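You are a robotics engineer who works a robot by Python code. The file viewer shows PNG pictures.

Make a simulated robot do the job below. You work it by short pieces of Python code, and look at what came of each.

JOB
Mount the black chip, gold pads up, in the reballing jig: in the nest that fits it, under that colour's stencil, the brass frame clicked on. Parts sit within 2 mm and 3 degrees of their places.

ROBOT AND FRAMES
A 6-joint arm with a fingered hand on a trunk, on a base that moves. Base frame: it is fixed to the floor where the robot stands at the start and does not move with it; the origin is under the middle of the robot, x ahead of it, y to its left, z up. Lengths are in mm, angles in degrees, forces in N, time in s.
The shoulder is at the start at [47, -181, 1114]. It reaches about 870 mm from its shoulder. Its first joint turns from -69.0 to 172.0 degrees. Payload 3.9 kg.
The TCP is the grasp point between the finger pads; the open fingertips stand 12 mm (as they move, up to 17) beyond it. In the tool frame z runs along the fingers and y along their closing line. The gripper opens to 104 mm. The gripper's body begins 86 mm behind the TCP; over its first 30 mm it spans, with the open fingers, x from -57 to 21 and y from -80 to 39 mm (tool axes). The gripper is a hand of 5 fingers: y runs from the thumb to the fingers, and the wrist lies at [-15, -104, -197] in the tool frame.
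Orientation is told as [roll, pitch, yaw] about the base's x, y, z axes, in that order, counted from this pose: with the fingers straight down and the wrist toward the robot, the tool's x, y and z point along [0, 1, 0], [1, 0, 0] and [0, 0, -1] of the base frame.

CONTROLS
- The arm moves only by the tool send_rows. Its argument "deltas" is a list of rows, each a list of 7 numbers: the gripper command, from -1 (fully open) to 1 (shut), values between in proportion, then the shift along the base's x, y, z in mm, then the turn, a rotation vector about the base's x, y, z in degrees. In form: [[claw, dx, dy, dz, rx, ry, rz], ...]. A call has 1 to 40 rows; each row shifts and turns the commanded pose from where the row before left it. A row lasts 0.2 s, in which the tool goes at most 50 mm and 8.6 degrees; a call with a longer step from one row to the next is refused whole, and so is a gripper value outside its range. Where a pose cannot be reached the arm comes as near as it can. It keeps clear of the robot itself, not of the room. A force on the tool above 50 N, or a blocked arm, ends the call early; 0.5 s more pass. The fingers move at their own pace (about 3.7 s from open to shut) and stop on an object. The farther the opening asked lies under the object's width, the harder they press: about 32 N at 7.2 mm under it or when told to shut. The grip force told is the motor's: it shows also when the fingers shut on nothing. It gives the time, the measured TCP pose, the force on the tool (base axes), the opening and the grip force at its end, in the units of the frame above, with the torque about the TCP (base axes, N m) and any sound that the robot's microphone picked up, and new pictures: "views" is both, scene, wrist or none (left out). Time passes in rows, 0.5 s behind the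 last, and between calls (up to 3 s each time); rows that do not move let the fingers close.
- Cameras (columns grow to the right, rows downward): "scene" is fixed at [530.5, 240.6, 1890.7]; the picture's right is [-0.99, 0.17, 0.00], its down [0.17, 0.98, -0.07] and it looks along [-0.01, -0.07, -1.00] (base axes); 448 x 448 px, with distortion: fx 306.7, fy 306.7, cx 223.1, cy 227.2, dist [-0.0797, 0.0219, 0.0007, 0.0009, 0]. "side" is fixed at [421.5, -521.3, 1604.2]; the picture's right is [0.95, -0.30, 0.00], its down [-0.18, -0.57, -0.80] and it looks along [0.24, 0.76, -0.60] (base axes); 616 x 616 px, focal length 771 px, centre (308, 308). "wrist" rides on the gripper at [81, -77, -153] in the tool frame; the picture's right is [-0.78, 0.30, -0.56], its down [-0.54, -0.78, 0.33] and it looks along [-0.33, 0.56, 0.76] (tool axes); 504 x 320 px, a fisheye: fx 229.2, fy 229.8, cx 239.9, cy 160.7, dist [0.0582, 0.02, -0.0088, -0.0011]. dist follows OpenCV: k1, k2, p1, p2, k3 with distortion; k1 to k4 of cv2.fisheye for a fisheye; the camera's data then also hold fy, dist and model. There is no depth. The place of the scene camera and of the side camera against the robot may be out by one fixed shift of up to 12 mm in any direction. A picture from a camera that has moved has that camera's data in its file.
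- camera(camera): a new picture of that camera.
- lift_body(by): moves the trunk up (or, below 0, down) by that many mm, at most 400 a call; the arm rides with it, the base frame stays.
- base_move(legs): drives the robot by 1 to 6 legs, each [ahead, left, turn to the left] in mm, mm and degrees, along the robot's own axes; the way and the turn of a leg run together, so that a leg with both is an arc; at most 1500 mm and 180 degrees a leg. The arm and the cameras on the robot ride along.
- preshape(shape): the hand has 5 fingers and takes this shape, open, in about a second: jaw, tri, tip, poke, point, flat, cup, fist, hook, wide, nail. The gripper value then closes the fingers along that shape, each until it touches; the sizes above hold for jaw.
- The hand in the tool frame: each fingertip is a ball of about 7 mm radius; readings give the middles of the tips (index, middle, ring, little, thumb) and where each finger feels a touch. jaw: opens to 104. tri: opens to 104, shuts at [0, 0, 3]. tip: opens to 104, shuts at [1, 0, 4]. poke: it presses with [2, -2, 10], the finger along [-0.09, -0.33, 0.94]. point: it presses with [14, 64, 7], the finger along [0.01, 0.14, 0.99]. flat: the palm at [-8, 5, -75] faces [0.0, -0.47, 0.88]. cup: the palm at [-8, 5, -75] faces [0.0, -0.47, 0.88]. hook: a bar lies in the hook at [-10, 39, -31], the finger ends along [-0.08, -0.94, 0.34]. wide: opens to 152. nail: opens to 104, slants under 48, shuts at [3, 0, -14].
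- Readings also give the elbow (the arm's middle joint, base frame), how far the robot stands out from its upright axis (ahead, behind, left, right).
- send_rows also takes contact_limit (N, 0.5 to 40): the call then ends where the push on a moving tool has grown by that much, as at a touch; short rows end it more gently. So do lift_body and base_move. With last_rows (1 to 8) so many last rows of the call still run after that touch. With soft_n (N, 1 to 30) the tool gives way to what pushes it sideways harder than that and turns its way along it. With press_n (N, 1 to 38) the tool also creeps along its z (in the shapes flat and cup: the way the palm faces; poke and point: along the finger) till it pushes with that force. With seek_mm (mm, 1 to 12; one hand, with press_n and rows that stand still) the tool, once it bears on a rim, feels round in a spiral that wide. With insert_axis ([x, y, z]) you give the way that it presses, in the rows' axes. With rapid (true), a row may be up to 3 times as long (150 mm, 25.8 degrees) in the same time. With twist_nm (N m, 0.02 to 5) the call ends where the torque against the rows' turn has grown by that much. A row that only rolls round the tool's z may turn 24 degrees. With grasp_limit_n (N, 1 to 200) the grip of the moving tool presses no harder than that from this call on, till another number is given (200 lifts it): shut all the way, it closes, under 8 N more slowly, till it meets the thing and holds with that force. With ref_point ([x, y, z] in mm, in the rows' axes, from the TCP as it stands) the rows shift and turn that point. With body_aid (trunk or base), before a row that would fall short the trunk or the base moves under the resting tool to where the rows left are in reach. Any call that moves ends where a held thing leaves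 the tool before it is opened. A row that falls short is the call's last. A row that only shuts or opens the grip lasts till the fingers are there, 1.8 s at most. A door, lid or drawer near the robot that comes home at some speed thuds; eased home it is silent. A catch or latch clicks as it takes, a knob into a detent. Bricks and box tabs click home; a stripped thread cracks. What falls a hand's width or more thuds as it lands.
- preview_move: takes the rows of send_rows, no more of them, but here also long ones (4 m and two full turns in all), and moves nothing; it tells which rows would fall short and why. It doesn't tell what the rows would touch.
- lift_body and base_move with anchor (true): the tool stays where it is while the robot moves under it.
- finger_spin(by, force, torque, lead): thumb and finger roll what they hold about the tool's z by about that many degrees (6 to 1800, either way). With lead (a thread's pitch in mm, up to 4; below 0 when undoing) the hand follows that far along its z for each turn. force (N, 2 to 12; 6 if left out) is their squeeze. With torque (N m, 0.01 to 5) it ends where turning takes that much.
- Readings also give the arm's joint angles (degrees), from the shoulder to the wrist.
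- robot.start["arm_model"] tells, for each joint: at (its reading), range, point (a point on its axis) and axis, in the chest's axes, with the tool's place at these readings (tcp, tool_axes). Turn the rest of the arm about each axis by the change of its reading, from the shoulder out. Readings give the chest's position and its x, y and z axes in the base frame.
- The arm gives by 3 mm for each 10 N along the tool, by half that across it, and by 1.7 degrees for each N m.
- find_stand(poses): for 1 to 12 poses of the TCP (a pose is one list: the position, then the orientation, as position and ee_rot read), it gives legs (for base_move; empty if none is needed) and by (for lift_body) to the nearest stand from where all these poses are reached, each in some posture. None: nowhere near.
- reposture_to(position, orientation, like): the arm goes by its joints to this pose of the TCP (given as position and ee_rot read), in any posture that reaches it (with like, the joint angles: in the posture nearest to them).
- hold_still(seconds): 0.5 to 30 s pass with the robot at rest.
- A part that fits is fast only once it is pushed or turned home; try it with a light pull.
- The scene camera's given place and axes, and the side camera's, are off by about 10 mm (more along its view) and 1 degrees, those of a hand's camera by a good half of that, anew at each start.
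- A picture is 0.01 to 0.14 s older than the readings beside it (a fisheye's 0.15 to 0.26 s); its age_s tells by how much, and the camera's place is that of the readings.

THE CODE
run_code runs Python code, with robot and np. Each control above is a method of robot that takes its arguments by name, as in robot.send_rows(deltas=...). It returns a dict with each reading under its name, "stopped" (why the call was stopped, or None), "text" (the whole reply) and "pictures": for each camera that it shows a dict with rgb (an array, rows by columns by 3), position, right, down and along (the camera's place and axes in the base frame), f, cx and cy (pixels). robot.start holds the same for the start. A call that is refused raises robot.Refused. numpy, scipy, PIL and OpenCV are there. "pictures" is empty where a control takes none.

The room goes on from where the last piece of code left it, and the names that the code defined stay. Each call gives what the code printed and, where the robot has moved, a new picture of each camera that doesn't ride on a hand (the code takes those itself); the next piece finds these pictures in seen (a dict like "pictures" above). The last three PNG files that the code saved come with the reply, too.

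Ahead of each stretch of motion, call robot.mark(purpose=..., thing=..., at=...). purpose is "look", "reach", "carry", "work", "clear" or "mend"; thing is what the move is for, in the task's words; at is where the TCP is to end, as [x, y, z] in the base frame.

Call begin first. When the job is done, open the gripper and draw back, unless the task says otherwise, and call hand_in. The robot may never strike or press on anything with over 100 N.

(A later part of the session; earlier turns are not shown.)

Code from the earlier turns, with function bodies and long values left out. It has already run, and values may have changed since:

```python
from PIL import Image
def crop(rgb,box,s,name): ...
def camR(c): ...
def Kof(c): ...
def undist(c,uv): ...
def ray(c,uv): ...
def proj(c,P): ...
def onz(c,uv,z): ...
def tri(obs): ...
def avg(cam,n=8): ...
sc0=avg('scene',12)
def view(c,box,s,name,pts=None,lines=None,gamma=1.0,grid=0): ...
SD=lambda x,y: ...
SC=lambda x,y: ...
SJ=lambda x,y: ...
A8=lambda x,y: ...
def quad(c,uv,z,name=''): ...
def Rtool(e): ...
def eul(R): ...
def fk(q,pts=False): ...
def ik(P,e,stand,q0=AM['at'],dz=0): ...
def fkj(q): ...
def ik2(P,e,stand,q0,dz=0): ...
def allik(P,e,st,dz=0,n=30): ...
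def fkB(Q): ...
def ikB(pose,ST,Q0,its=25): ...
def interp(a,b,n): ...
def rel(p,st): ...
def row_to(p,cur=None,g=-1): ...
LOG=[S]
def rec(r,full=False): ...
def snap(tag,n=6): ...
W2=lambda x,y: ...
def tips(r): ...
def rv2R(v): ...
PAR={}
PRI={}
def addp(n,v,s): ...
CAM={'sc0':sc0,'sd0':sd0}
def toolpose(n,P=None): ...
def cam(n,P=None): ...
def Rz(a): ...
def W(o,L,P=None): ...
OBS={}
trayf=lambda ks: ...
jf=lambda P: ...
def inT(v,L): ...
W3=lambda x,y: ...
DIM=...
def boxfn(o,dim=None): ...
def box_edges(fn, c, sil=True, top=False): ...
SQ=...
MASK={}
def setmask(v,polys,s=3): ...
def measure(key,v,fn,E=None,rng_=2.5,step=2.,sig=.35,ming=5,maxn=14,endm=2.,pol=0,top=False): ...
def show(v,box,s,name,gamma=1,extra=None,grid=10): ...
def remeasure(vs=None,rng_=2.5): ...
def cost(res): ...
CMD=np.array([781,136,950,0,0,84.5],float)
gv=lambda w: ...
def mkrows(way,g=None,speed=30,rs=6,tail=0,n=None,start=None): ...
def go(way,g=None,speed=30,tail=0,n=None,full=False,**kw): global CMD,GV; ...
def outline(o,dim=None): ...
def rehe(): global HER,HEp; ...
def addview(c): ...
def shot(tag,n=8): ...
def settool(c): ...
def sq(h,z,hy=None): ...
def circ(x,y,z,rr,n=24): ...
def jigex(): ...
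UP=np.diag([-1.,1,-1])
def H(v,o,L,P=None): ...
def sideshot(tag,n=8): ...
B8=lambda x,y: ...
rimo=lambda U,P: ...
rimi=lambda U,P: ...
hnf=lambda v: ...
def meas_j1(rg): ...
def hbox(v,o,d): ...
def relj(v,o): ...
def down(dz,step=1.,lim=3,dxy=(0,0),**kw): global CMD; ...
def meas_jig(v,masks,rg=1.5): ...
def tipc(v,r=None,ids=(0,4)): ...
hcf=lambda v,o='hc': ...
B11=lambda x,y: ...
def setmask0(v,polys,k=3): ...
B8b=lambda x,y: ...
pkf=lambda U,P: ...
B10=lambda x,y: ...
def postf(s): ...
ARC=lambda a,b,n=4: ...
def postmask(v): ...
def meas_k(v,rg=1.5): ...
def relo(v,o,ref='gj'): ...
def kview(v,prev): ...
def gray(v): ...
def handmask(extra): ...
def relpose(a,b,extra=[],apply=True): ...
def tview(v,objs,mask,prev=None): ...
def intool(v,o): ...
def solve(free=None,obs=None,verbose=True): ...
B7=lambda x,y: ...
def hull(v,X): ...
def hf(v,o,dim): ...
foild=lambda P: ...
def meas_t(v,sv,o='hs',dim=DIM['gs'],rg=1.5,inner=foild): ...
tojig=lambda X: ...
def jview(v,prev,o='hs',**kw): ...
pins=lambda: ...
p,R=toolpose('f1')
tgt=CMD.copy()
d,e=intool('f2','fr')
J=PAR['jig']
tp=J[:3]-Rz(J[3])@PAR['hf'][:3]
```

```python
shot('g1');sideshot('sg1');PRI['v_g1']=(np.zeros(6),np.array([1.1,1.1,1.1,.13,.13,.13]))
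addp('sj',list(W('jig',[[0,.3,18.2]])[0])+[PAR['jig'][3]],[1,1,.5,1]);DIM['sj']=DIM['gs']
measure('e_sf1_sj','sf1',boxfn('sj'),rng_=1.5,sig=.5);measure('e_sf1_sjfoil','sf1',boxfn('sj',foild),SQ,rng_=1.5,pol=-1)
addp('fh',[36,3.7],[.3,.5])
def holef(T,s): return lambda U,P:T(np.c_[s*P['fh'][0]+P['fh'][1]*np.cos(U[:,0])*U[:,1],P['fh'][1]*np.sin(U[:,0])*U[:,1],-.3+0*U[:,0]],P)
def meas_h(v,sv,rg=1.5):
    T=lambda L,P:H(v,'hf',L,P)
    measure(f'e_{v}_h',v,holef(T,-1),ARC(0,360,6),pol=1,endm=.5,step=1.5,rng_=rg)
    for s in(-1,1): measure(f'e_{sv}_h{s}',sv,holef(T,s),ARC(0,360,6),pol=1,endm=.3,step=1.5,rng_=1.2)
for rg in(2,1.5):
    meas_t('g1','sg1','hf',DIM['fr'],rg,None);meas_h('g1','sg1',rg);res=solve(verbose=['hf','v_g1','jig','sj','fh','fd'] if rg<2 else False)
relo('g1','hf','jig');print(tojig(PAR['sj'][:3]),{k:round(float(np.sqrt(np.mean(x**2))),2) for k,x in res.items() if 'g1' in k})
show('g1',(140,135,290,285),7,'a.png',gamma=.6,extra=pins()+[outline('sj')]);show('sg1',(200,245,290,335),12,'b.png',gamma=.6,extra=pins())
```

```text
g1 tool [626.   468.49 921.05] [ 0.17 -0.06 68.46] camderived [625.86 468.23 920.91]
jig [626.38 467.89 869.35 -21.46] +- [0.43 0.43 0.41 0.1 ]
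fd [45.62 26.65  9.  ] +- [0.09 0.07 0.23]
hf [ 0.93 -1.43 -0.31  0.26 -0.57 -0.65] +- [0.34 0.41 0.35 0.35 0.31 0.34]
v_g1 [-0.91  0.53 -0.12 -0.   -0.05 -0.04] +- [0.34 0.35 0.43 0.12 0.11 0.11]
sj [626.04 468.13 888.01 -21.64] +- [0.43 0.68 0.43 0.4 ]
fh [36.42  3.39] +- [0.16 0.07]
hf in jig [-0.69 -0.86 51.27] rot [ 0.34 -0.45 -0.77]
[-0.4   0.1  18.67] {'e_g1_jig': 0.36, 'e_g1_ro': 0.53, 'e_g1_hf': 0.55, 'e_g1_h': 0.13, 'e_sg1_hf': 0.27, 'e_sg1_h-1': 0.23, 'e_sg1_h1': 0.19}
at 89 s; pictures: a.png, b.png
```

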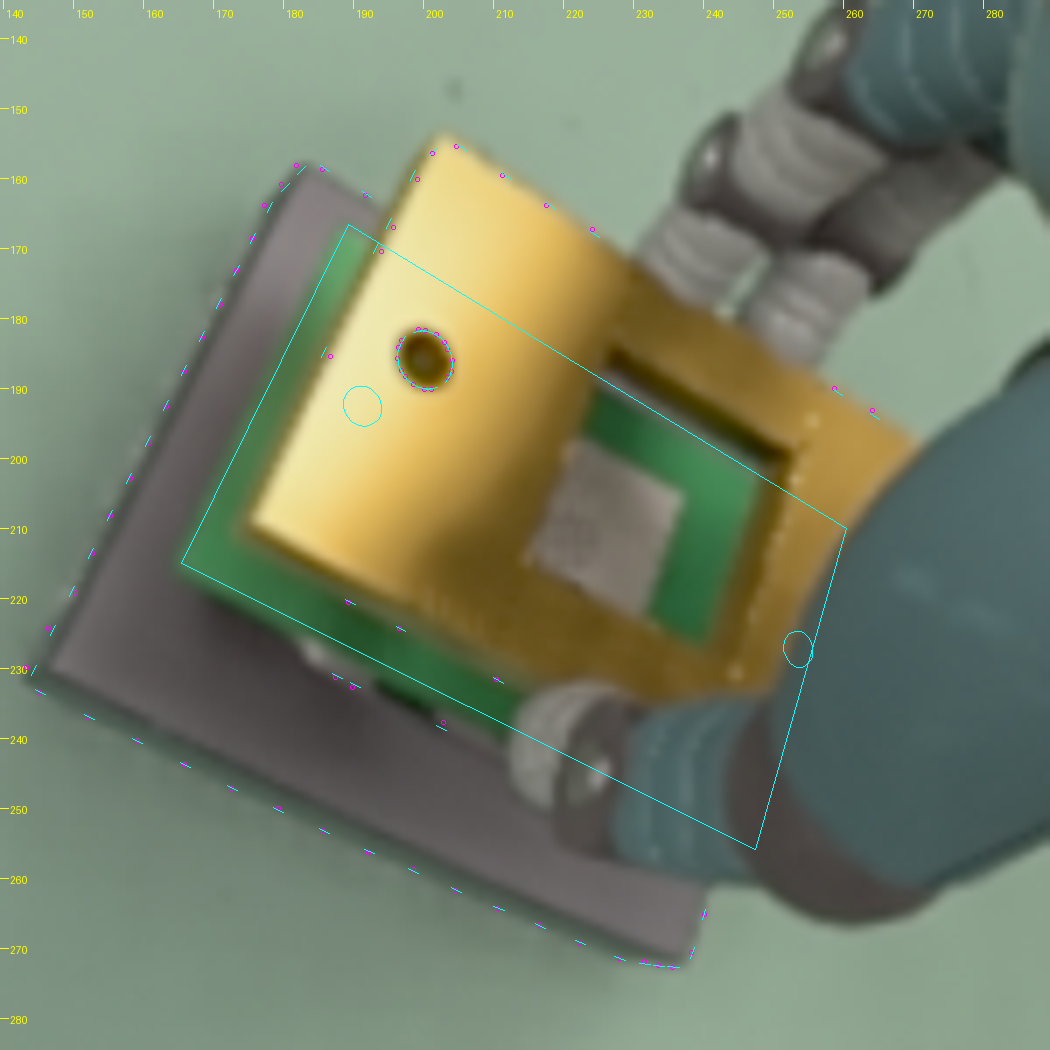

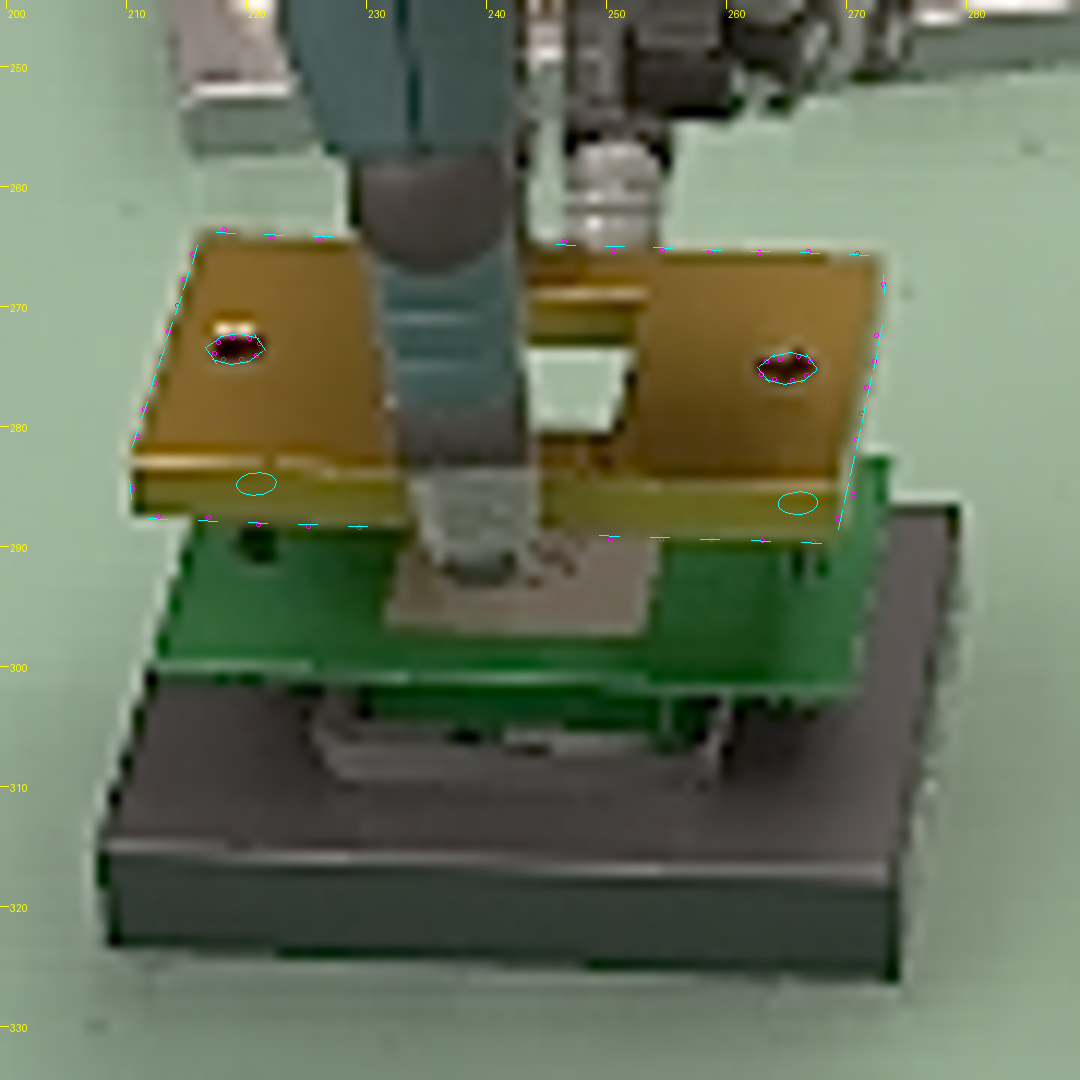

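```python
tgt=CMD.copy();tgt[:3]+=Rz(PAR['jig'][3])@np.array([.6,.95,-8.3]);tgt[5]+=.6
r=go([tgt],speed=6)
```

```text
t 90.0 pos [626.1, 469.1, 912.3] rot [0.3, 0.1, 69.0] F [-0.8, -0.5, -2.9] M [-0.01, 0.01, -0.02] open 44.5 ff 19.8 q [47.5, -13.0, 0.0, 53.1, -1.8, -64.3, -11.6] stopped None
tips [[7.5, 29.5, 3.8], [-9.4, 29.1, 4.1], [-25.3, -4.3, -66.3], [-37.6, -4.7, -71.3], [0.2, -32.5, 2.7]] ['touch: [[7.9, 26.4, 4.3], [-9.2, 26.3, 4.4], -, -, [-0.3, -28.2, 2.9]]', "joints allow a turn about the tool's z of: [20.0, -40.0]"]
at 90 s; pictures: scene, side
```

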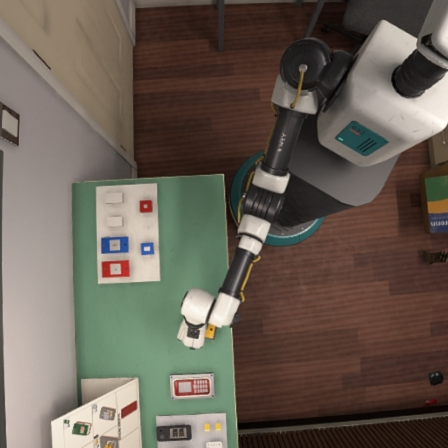

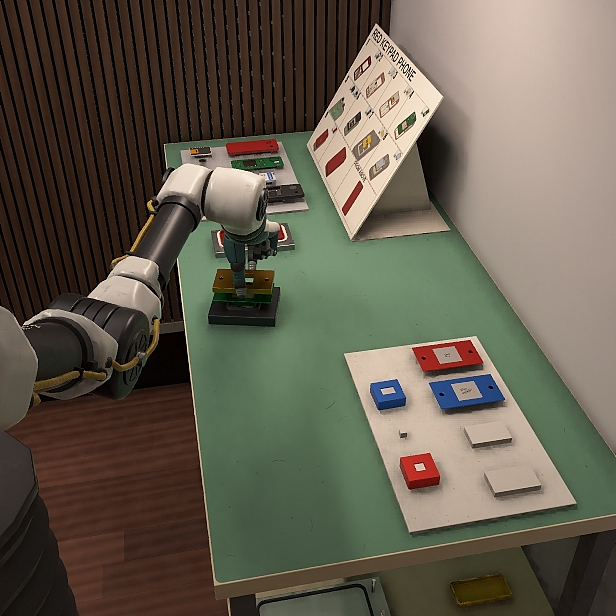

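```python
def gview(v,prev,fr=[]):
    sv='s'+v;shot(v);sideshot(sv);PAR['v_'+v]=PAR['v_'+prev].copy();PRI['v_'+v]=(np.zeros(6),np.array([1.1,1.1,1.1,.13,.13,.13]))
    for rg in(2.5,1.5,1.5):
        meas_t(v,sv,'hf',DIM['fr'],rg,None);meas_h(v,sv,rg);OBS.pop(f'e_{v}_ro',None);res=solve(free=['v_'+v]+fr,obs=[k for k in OBS if OBS[k][0] in(v,sv)],verbose=False)
    print(PAR['v_'+v],{k:round(float(np.sqrt(np.mean(x**2))),2) for k,x in res.items()});return relo(v,'hf','jig')
gview('g2','g1')
show('g2',(140,135,290,285),7,'a.png',gamma=.6,extra=pins()+[outline('sj'),W('sj',sq(17.2,0))]);show('sg2',(200,245,290,335),12,'b.png',gamma=.6,extra=pins())
```

```text
g2 tool [626.96 469.25 912.68] [ 0.26  0.07 68.9 ] camderived [627.46 468.58 912.05]
[-0.17 -0.23 -0.29 -0.01 -0.05  0.05] {'e_g2_jig': 0.32, 'e_g2_hf': 0.93, 'e_g2_h': 0.12, 'e_sg2_hf': 0.39, 'e_sg2_h-1': 0.39, 'e_sg2_h1': 0.3}
hf in jig [ 0.91 -0.23 42.73] rot [ 0.2  -0.36 -0.24]
at 90 s; pictures: a.png, b.png
```

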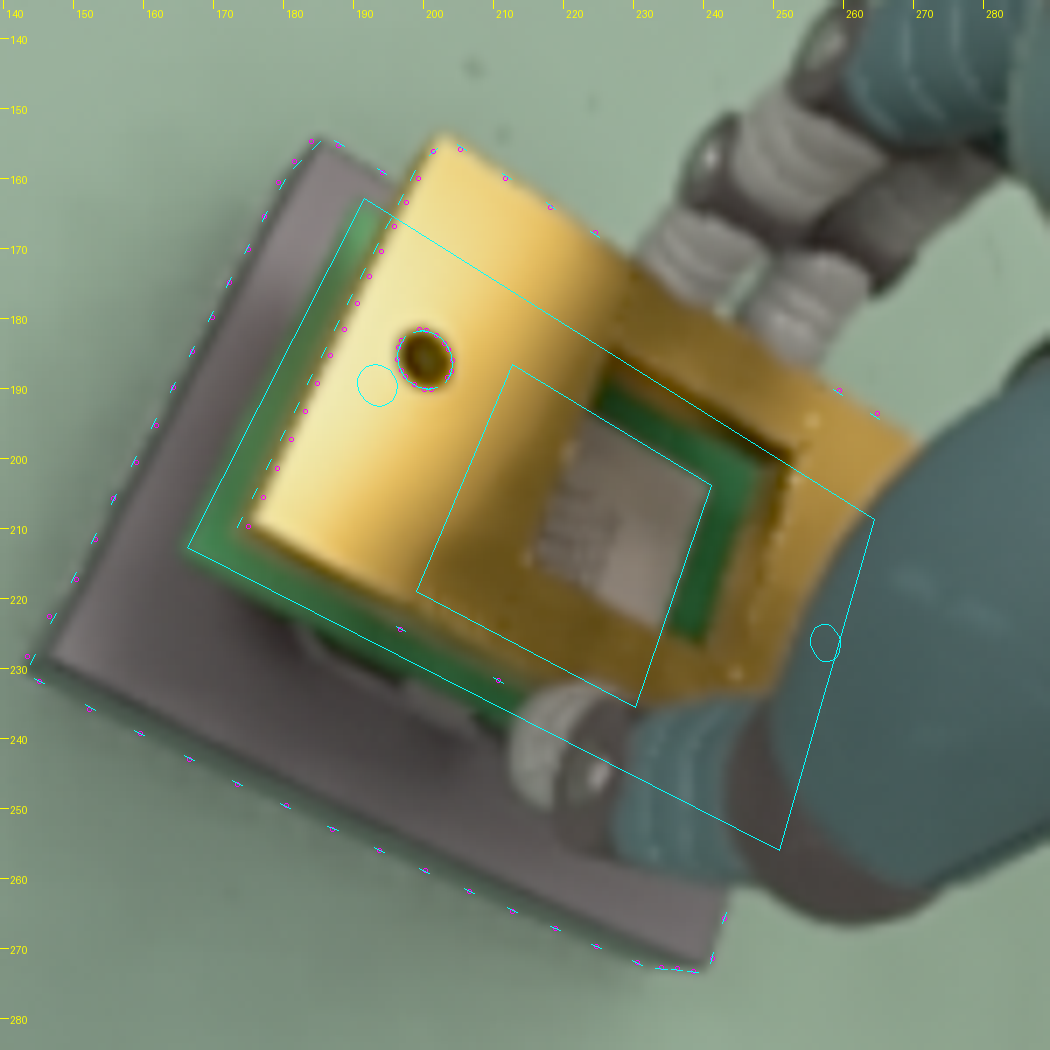

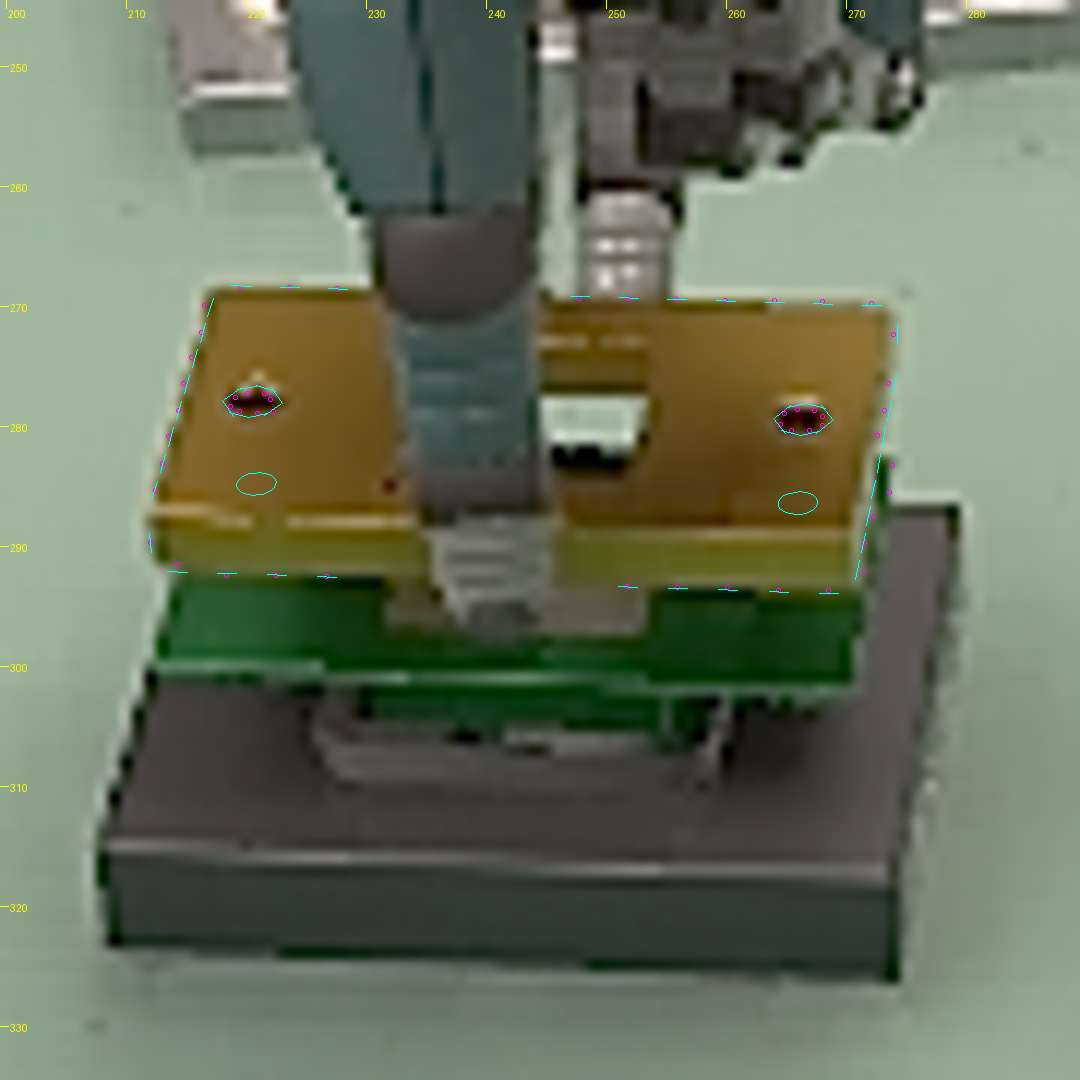

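```python
dd=Rz(PAR['jig'][3])@np.array([-.45,.3,0])
r=down(16.5,1.5,5,dxy=dd[:2])
```

```text
time_s: 92.5
position: [627.1, 469.6, 899.0]
ee_rot: [0.2, 0.0, 68.9]
wrist_force: [0.2, -1.4, 1.0]
moment: [-0.03, 0.02, -0.03]
opening: 44.4
finger_force: 20.4
shape: tri
fingertips: [[7.5, 29.5, 3.8], [-9.4, 29.1, 4.1], [-25.3, -4.3, -66.3], [-37.6, -4.7, -71.3], [0.2, -32.5, 2.7]]
touch: [[7.7, 24.7, 4.4], [-9.1, 25.1, 3.6], -, -, [0.4, -28.8, 2.2]]
joint angles: [47.5, -12.9, 0.0, 50.4, -1.8, -61.5, -11.6]
elbow: [394.3, 135.4, 1089.9]
joints allow a turn about the tool's z of: [30.0, -30.0]
trunk travel left (down, up): [-395.0, 63.0]
robot x, y, heading: [142.9, -6.0, 50.1]
stands out: [742.0, 288.0, 290.0, 286.0]
chest position: [126.7, -24.8, 1292.7]
chest axes: [[0.6369, 0.7709, -0.0132], [-0.7709, 0.6369, 0.0014], [0.0095, 0.0093, 0.9999]]
at 92 s; pictures: scene, side
```

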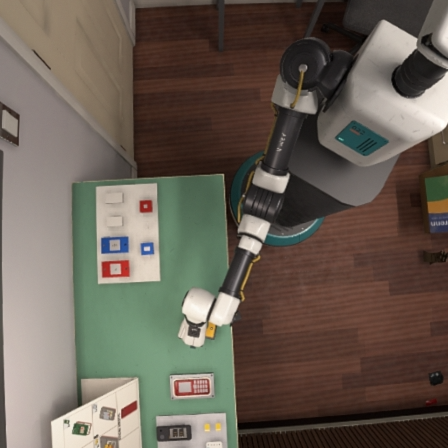

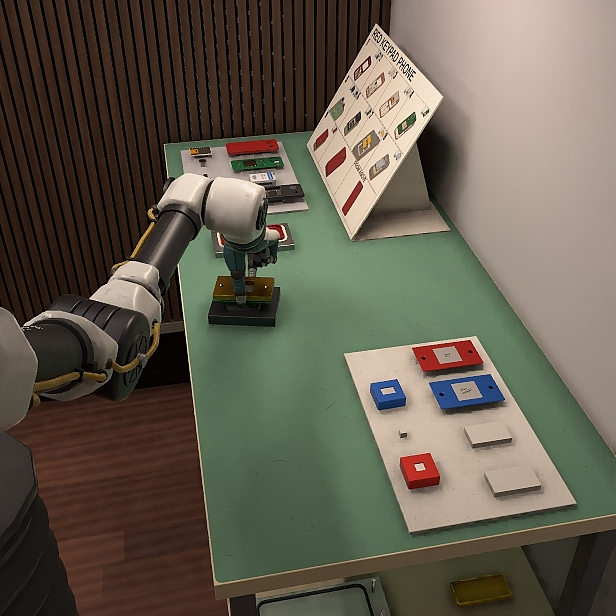

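```python
def gview2(v,prev):
    sv='s'+v;shot(v);sideshot(sv);PAR['v_'+v]=PAR['v_'+prev].copy();PRI['v_'+v]=(np.zeros(6),np.array([1.1,1.1,1.1,.13,.13,.13]))
    for rg in(2.5,1.5,1.5):
        meas_t(v,sv,'hf',DIM['fr'],rg,None);OBS.pop(f'e_{v}_ro',None);res=solve(free=['v_'+v],obs=[k for k in OBS if OBS[k][0] in(v,sv)],verbose=False)
    return relo(v,'hf','jig')
gview2('g3','g2')
show('g3',(140,135,290,285),7,'a.png',gamma=.6,extra=pins());show('sg3',(200,245,290,335),12,'b.png',gamma=.6,extra=pins())
```

```text
g3 tool [627.01 469.94 897.7 ] [ 0.2  -0.02 68.9 ] camderived [626.8  470.31 898.27]
hf in jig [ 0.08 -0.05 29.08] rot [ 0.26 -0.47 -0.26]
at 92 s; pictures: a.png, b.png
```

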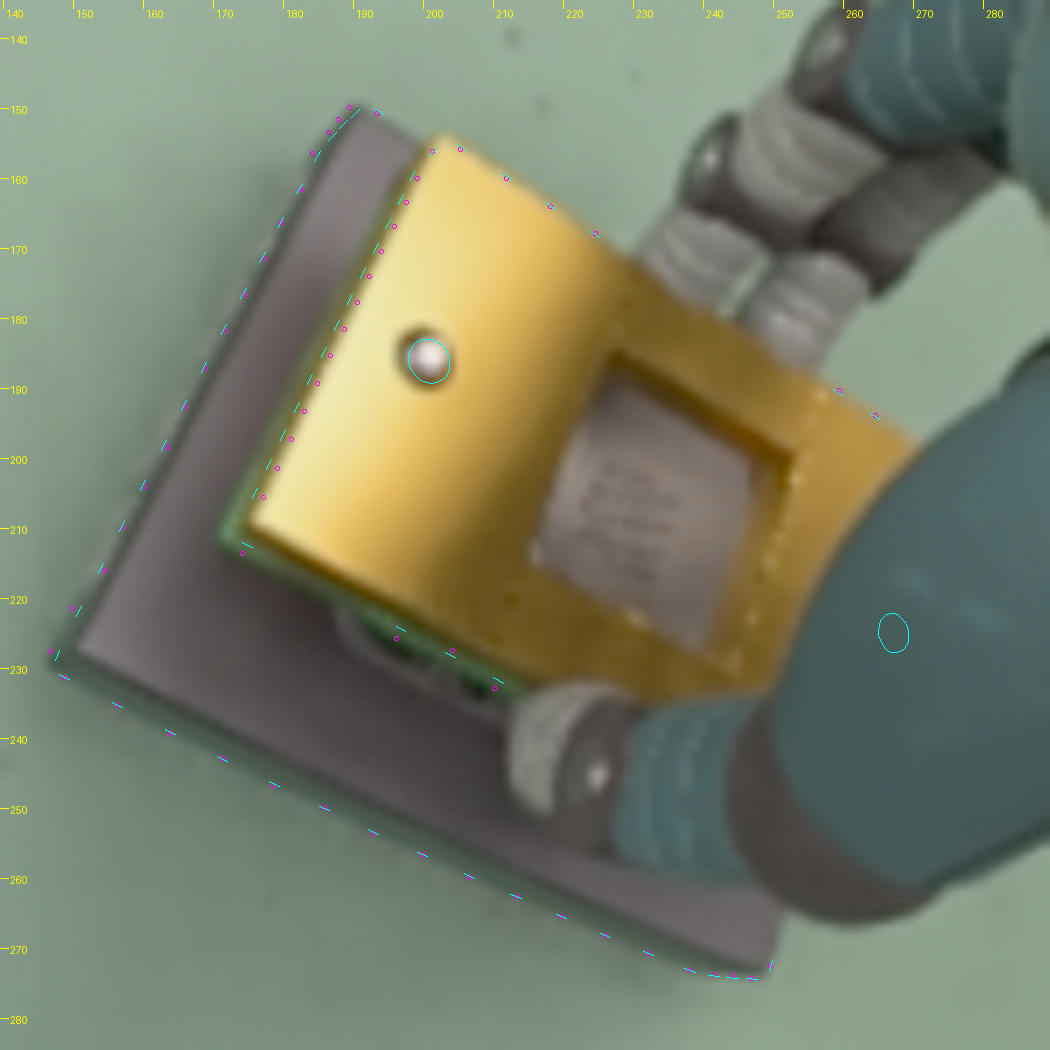

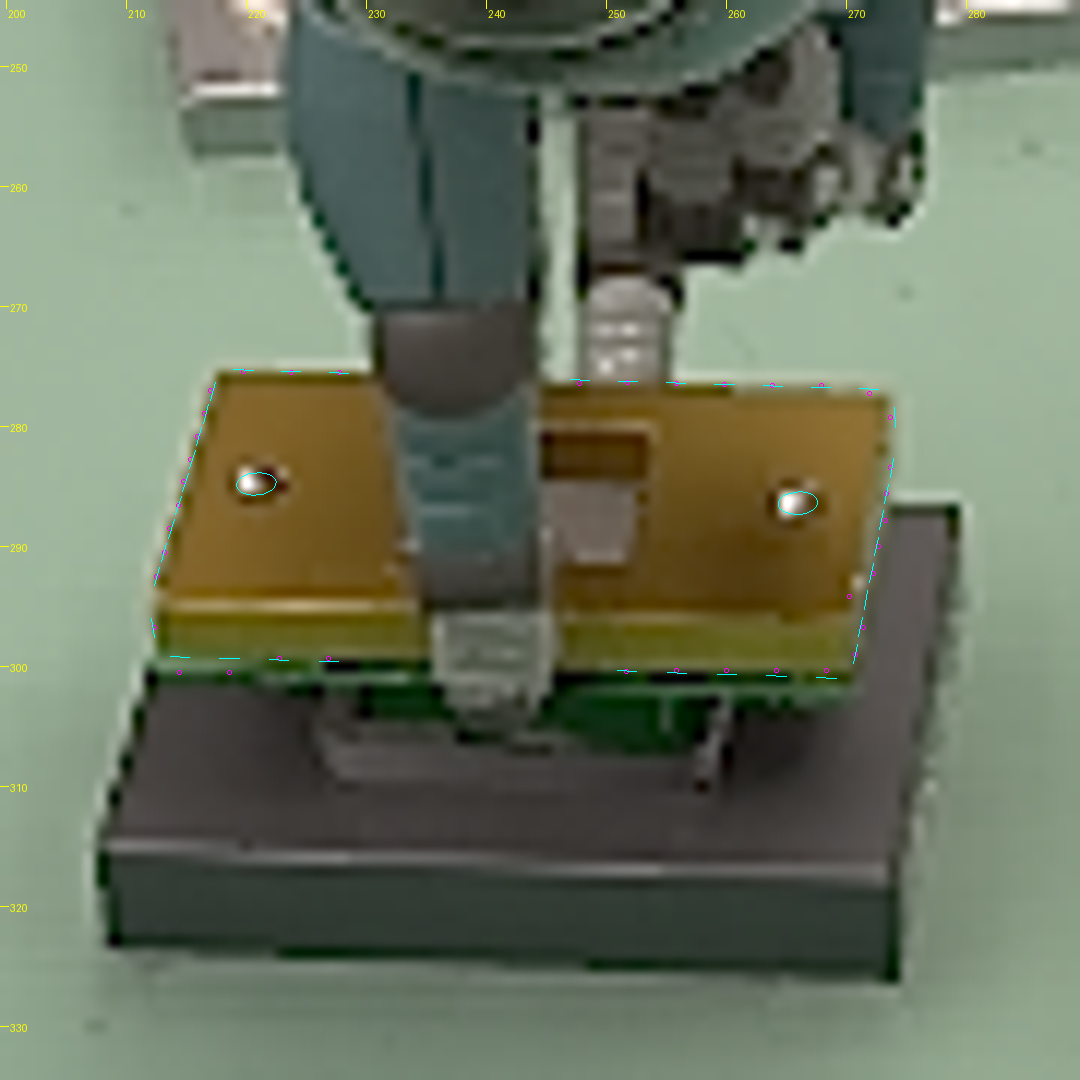

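```python
robot.mark(purpose='work',thing='brass frame',at=[627,469.6,896.5])
r=down(6,.75,17)
```

```text
time_s: 94.3
position: [627.5, 468.7, 896.0]
ee_rot: [0.2, 0.0, 68.9]
wrist_force: [-0.8, -3.0, 8.9]
moment: [-0.06, 0.05, -0.05]
opening: 44.5
finger_force: 20.0
shape: tri
fingertips: [[7.4, 28.7, 4.4], [-7.9, 28.3, 3.4], [-25.3, -4.3, -66.3], [-37.6, -4.7, -71.3], [0.0, -33.9, 2.5]]
touch: [[8.3, 24.2, 3.7], [-8.5, 25.2, 4.1], -, -, [0.2, -28.9, 3.0]]
joint angles: [47.8, -12.7, 0.0, 49.4, -1.6, -60.6, -11.5]
elbow: [394.6, 135.0, 1093.9]
joints allow a turn about the tool's z of: [30.0, -30.0]
trunk travel left (down, up): [-395.0, 63.0]
robot x, y, heading: [142.9, -6.0, 50.1]
stands out: [741.0, 288.0, 290.0, 286.0]
chest position: [124.4, -26.8, 1290.5]
chest axes: [[0.6368, 0.7709, -0.0118], [-0.771, 0.6369, 0.0014], [0.0086, 0.0082, 0.9999]]
heard: snap
at 94 s; pictures: scene, side
```

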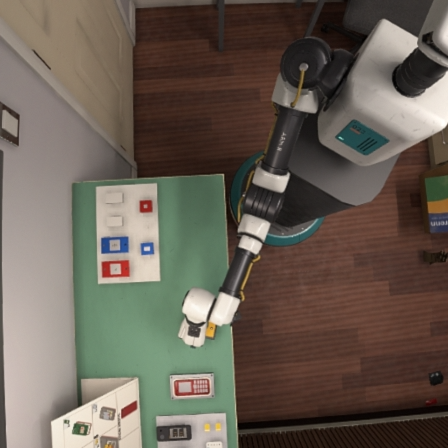

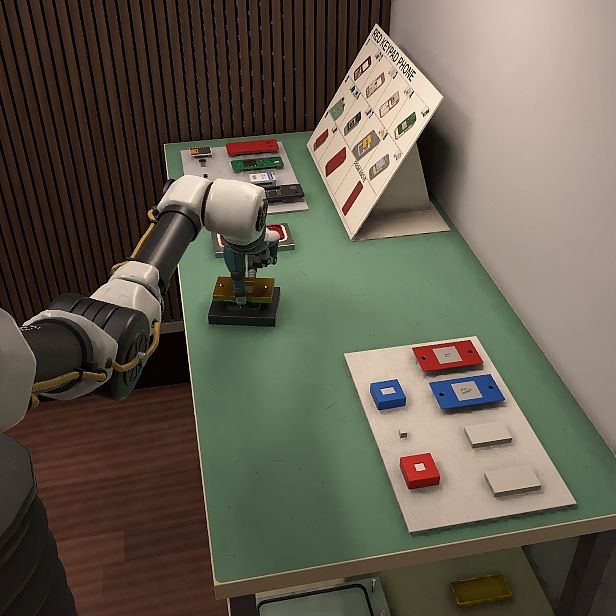

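```python
gview2('g4','g3')
view(CAM['sg4'],(200,255,290,335),12,'b.png',gamma=.6)
robot.mark(purpose='work',thing='brass frame',at=[627,469.6,897.5])
r=rec(robot.send_rows(deltas=[[1,0,0,1.5,0,0,0]]*4+[[1,0,0,.7,0,0,0]]*4+[[1,0,0,0,0,0,0]]*2,contact_limit=15),True);CMD[2]+=8.8
```

```text
g4 tool [627.15 469.87 893.23] [ 0.2  -0.12 68.82] camderived [627.03 471.44 895.56]
hf in jig [-0.02  0.15 26.93] rot [ 0.49 -0.42 -0.37]
time_s: 96.6
position: [626.1, 470.1, 898.3]
ee_rot: [0.2, 0.2, 68.9]
wrist_force: [-1.2, -0.4, -4.6]
mean force: [0.05, -0.75, -3.37]
moment: [0.02, 0.0, -0.08]
opening: 43.9
finger_force: 20.0
shape: tri
fingertips: [[7.9, 30.5, 4.5], [-7.6, 29.5, 4.5], [-25.3, -4.3, -66.3], [-37.6, -4.7, -71.3], [0.1, -33.9, 2.8]]
touch: [[7.8, 24.4, 4.0], [-7.3, 24.6, 3.4], -, -, [-0.2, -29.7, 2.9]]
joint angles: [47.4, -12.8, 0.0, 50.6, -1.7, -61.7, -11.5]
elbow: [393.3, 135.0, 1094.5]
joints allow a turn about the tool's z of: [30.0, -30.0]
trunk travel left (down, up): [-395.0, 63.0]
robot x, y, heading: [142.9, -6.0, 50.1]
stands out: [741.0, 288.0, 290.0, 286.0]
chest position: [126.3, -22.6, 1291.5]
chest axes: [[0.6368, 0.7709, -0.0138], [-0.771, 0.6369, 0.0014], [0.0099, 0.0098, 0.9999]]
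at 97 s; pictures: scene, side, b.png
```

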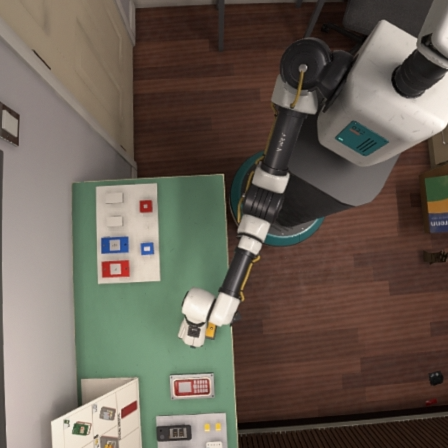

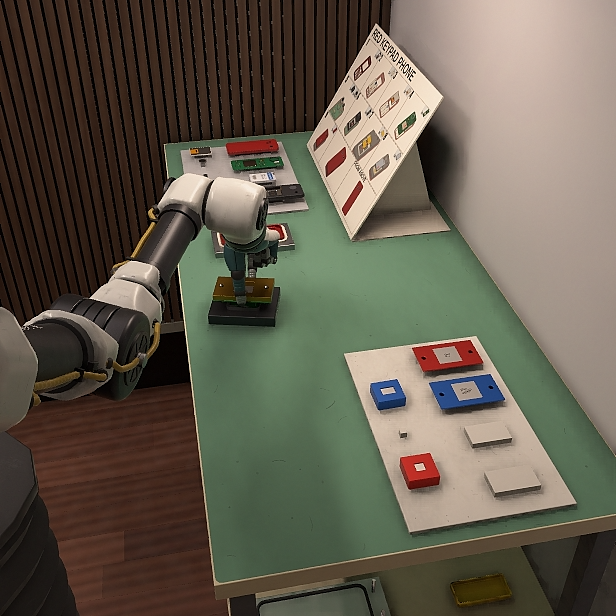

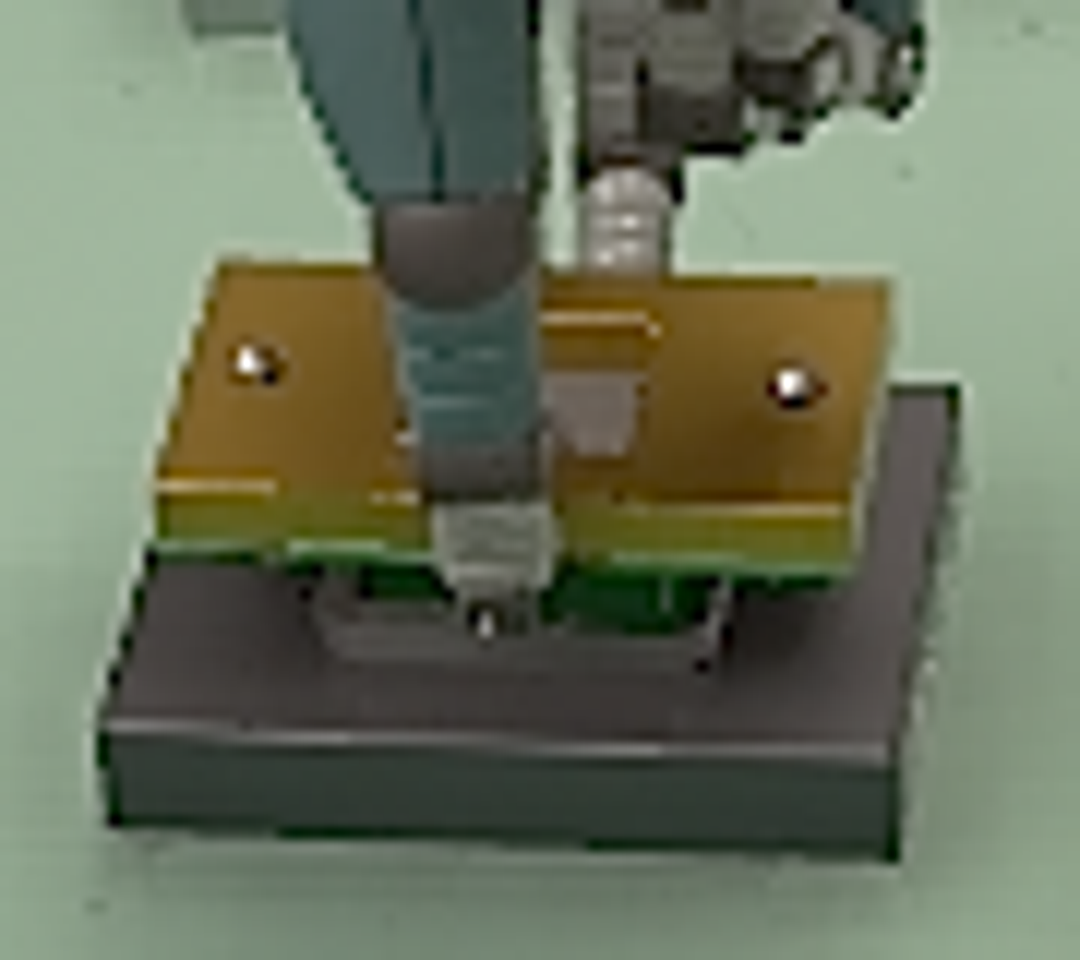

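```python
gview2('g5','g4')
addp('fj',list(W('jig',[[0,0,27.5]])[0])+[PAR['jig'][3]],[.5,.2,3,1]);DIM['fj']=DIM['fr']
for sv in('sg3','sg4','sg5'):
    for it in range(2):
        measure('tmp',sv,boxfn('fj'),[SQ[2]],rng_=2,maxn=40,step=1);solve(free=['fj'],obs=['tmp'],verbose=False)
    print(sv,tojig(PAR['fj'][:3]))
OBS.pop('tmp')
view(CAM['sg5'],(200,255,290,335),12,'b.png',gamma=.6)
view(CAM['g4'],(160,140,280,260),8,'a.png',gamma=.6);view(CAM['g5'],(160,140,280,260),8,'c.png',gamma=.6)
```

```text
g5 tool [626.68 469.87 898.63] [ 0.24  0.15 68.9 ] camderived [626.57 469.32 896.97]
hf in jig [ 0.18 -0.15 27.4 ] rot [ 0.27 -0.39 -0.29]
sg3 [ 0.01  0.01 29.12]
sg4 [ 0.    0.   27.65]
sg5 [ 0.    0.   27.68]
at 97 s; pictures: b.png, a.png, c.png
```

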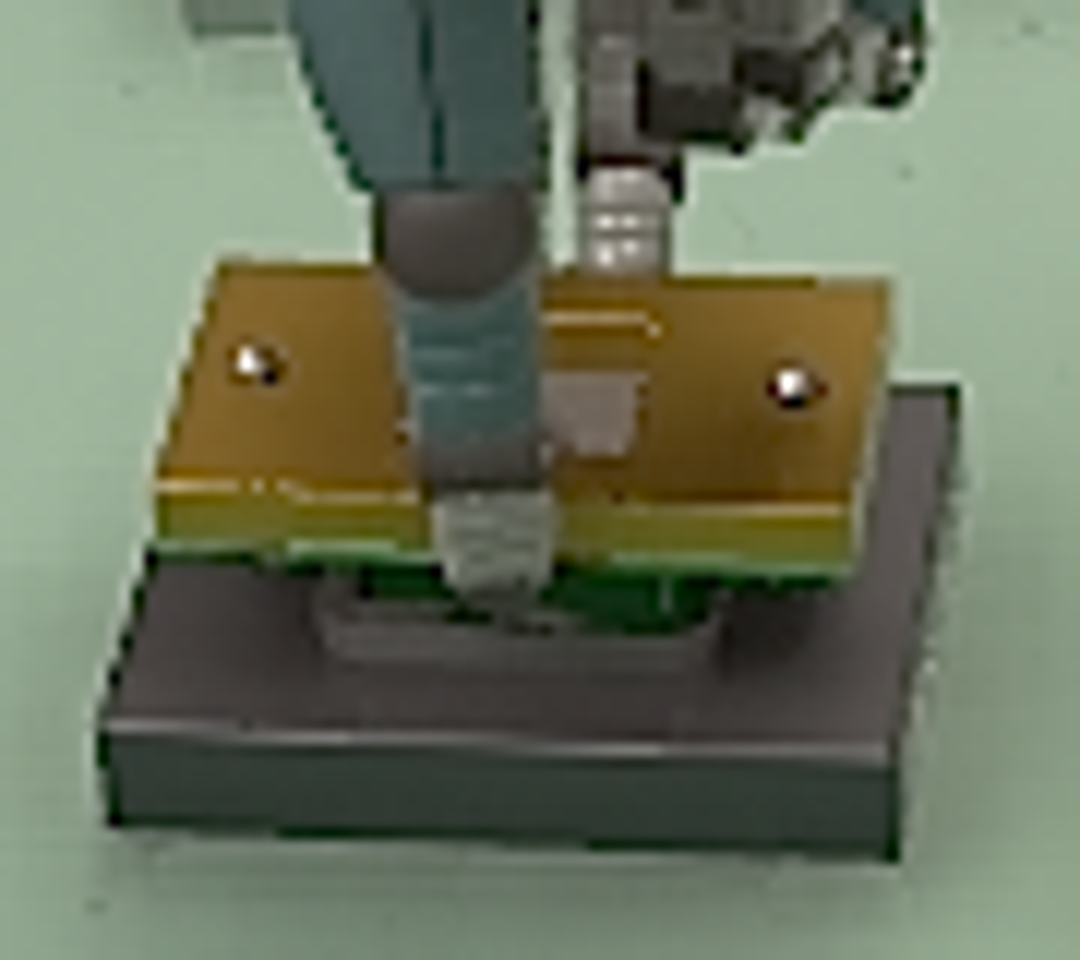

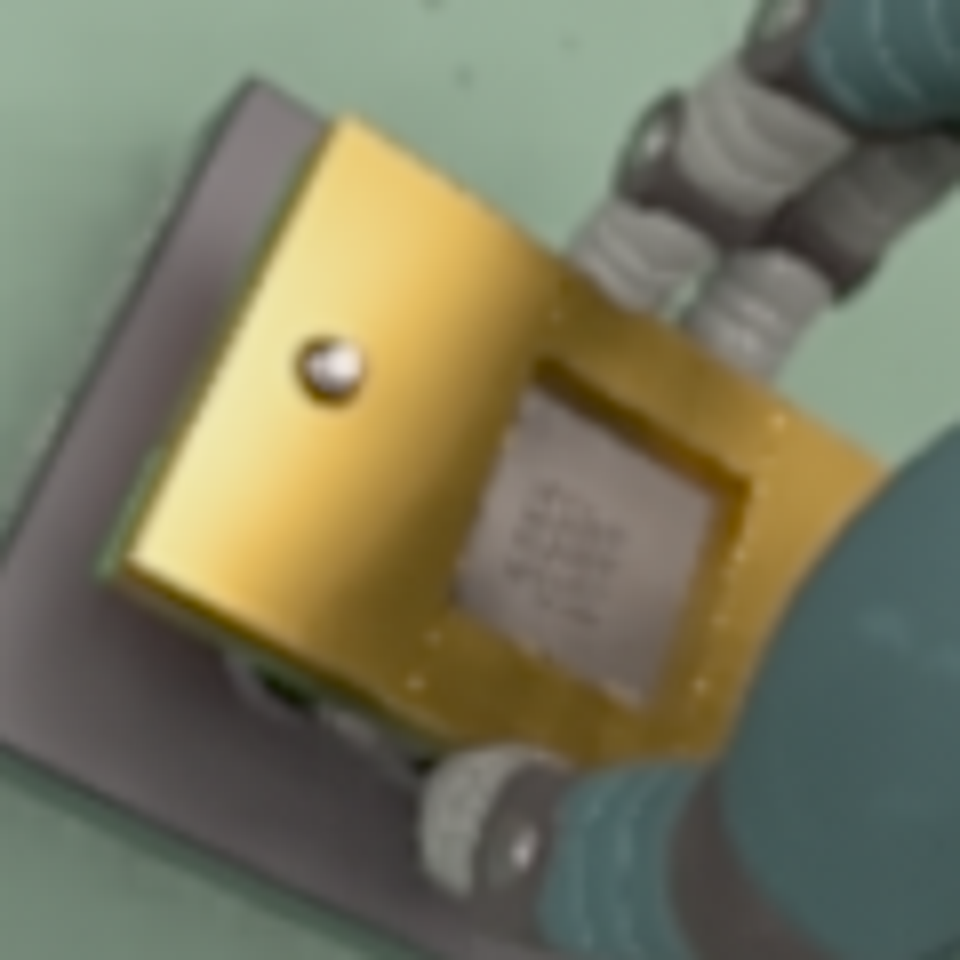

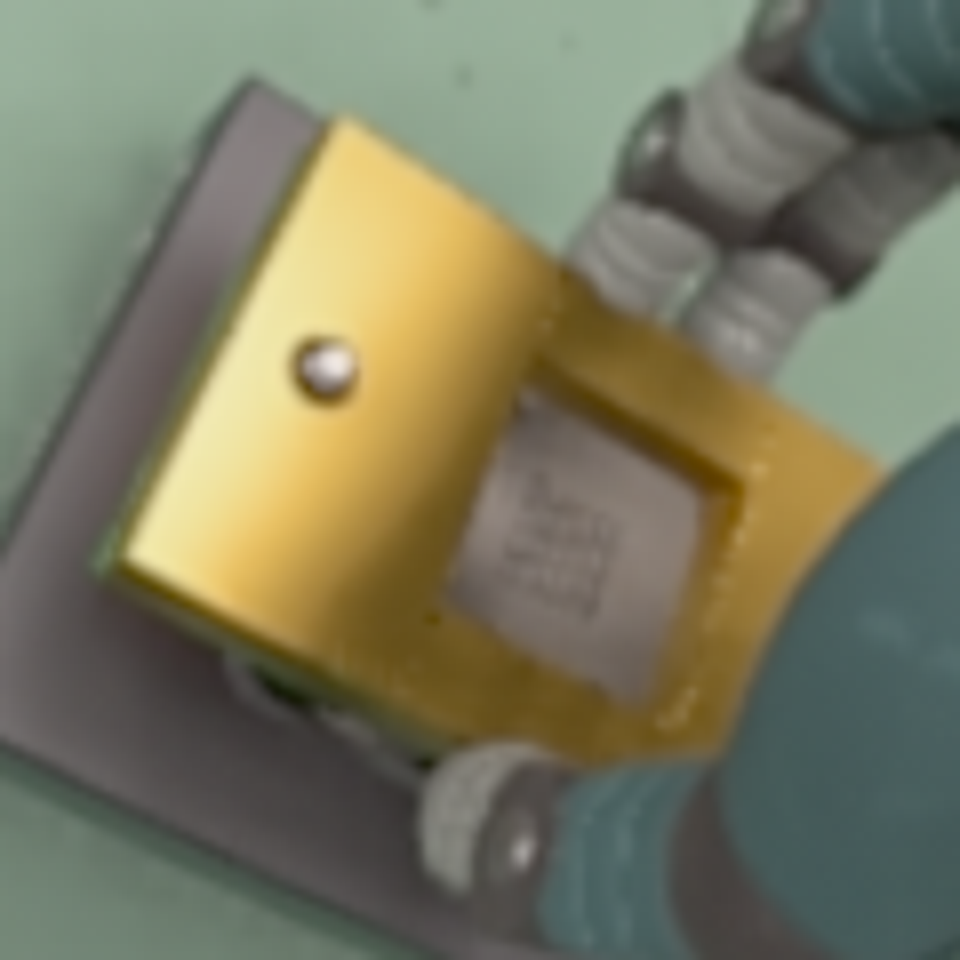

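```python
way=[[CMD[0],CMD[1],965,0,0,CMD[5]],[680,300,1010,0,0,72]]
print(robot.preview_move(deltas=mkrows(way,speed=35))['text'][:200])
robot.mark(purpose='clear',thing='brass frame',at=[680,300,1010])
r=rec(robot.send_rows(deltas=[[gv(66),0,0,0,0,0,0]]),True);GV=gv(66)
r=go(way,g=-1.,speed=35)
```

```text
every row is in reach
fingertips at the last pose, as now bent (base frame): [[681.0, 331.0, 1006.0], [696.0, 326.0, 1006.0], [702.0, 288.0, 1076.0], [713.0, 284.0, 1081.0], [669.0, 268.0, 1007.0]]
time_s: 97.9
position: [626.4, 469.2, 898.1]
ee_rot: [0.2, 0.1, 69.0]
wrist_force: [0.5, -0.1, -0.2]
mean force: [-0.03, -0.43, -1.13]
moment: [0.0, 0.01, 0.05]
opening: 66.8
finger_force: 0.0
shape: tri
fingertips: [[8.7, 40.0, 3.6], [-8.1, 39.7, 4.9], [-25.1, -6.4, -57.4], [-36.2, -7.7, -62.5], [0.8, -42.2, 4.1]]
joint angles: [47.5, -12.9, 0.0, 50.5, -1.7, -61.6, -11.6]
elbow: [395.9, 133.3, 1091.3]
joints allow a turn about the tool's z of: [30.0, -30.0]
trunk travel left (down, up): [-395.0, 63.0]
robot x, y, heading: [142.9, -6.0, 50.1]
stands out: [747.0, 288.0, 290.0, 286.0]
chest position: [125.9, -22.9, 1291.5]
chest axes: [[0.6368, 0.7709, -0.0134], [-0.771, 0.6369, 0.0013], [0.0095, 0.0095, 0.9999]]
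t 100.5 pos [678.2, 298.8, 1009.2] rot [-0.1, 0.0, 71.8] F [-0.3, 0.1, -0.4] M [-0.01, 0.02, 0.02] open 98.5 ff 0.1 q [35.8, 5.4, 0.0, 96.4, 18.1, -96.1, -15.5] stopped None
tips [[9.4, 57.8, 2.6], [-8.6, 58.9, 4.6], [-24.0, -7.1, -55.9], [-35.2, -8.3, -61.9], [1.0, -58.3, 2.8]] ["joints allow a turn about the tool's z of: [120.0, -60.0]"]
at 101 s; pictures: scene, side
```

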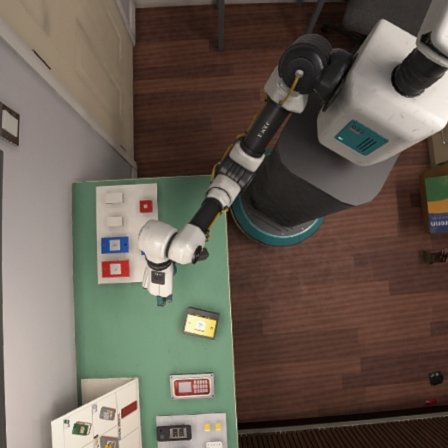

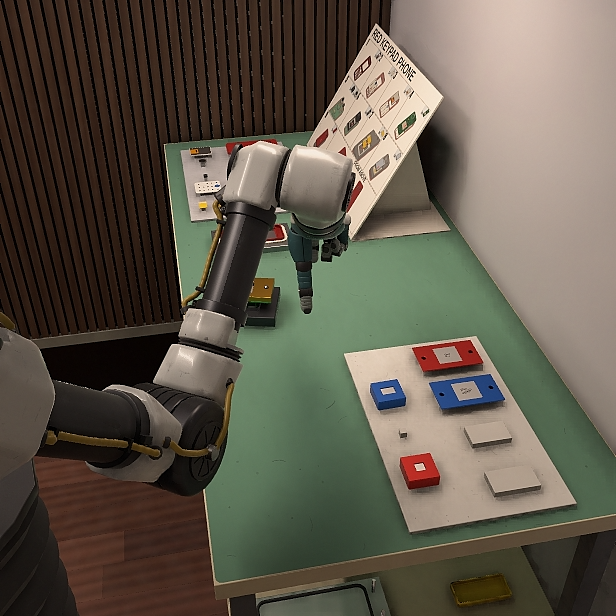

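```python
se=sideshot('send',12);sce=avg('scene',8)
for it in range(2):
    measure('tmp','send',boxfn('fj'),[SQ[2]],rng_=2,maxn=40,step=1);solve(free=['fj'],obs=['tmp'],verbose=False)
print('frame in jig',tojig(PAR['fj'][:3]),PAR['fj'][3]-PAR['jig'][3]);OBS.pop('tmp')
view(se,(200,255,290,335),12,'b.png',gamma=.6)
a=np.concatenate([sc0['rgb'][165:448,60:250],sce['rgb'][165:448,60:250]],1);Image.fromarray(a).resize((a.shape[1]*3,a.shape[0]*3),Image.BICUBIC).save('a.png')
print([ (x['time_s'],l) for x in LOG for l in x['text'].split('\n') if l.startswith('heard')])
```

```text
frame in jig [ 0.    0.   27.77] -0.09543723255589143
[(94.3, 'heard: snap')]
at 101 s; pictures: b.png, a.png
```

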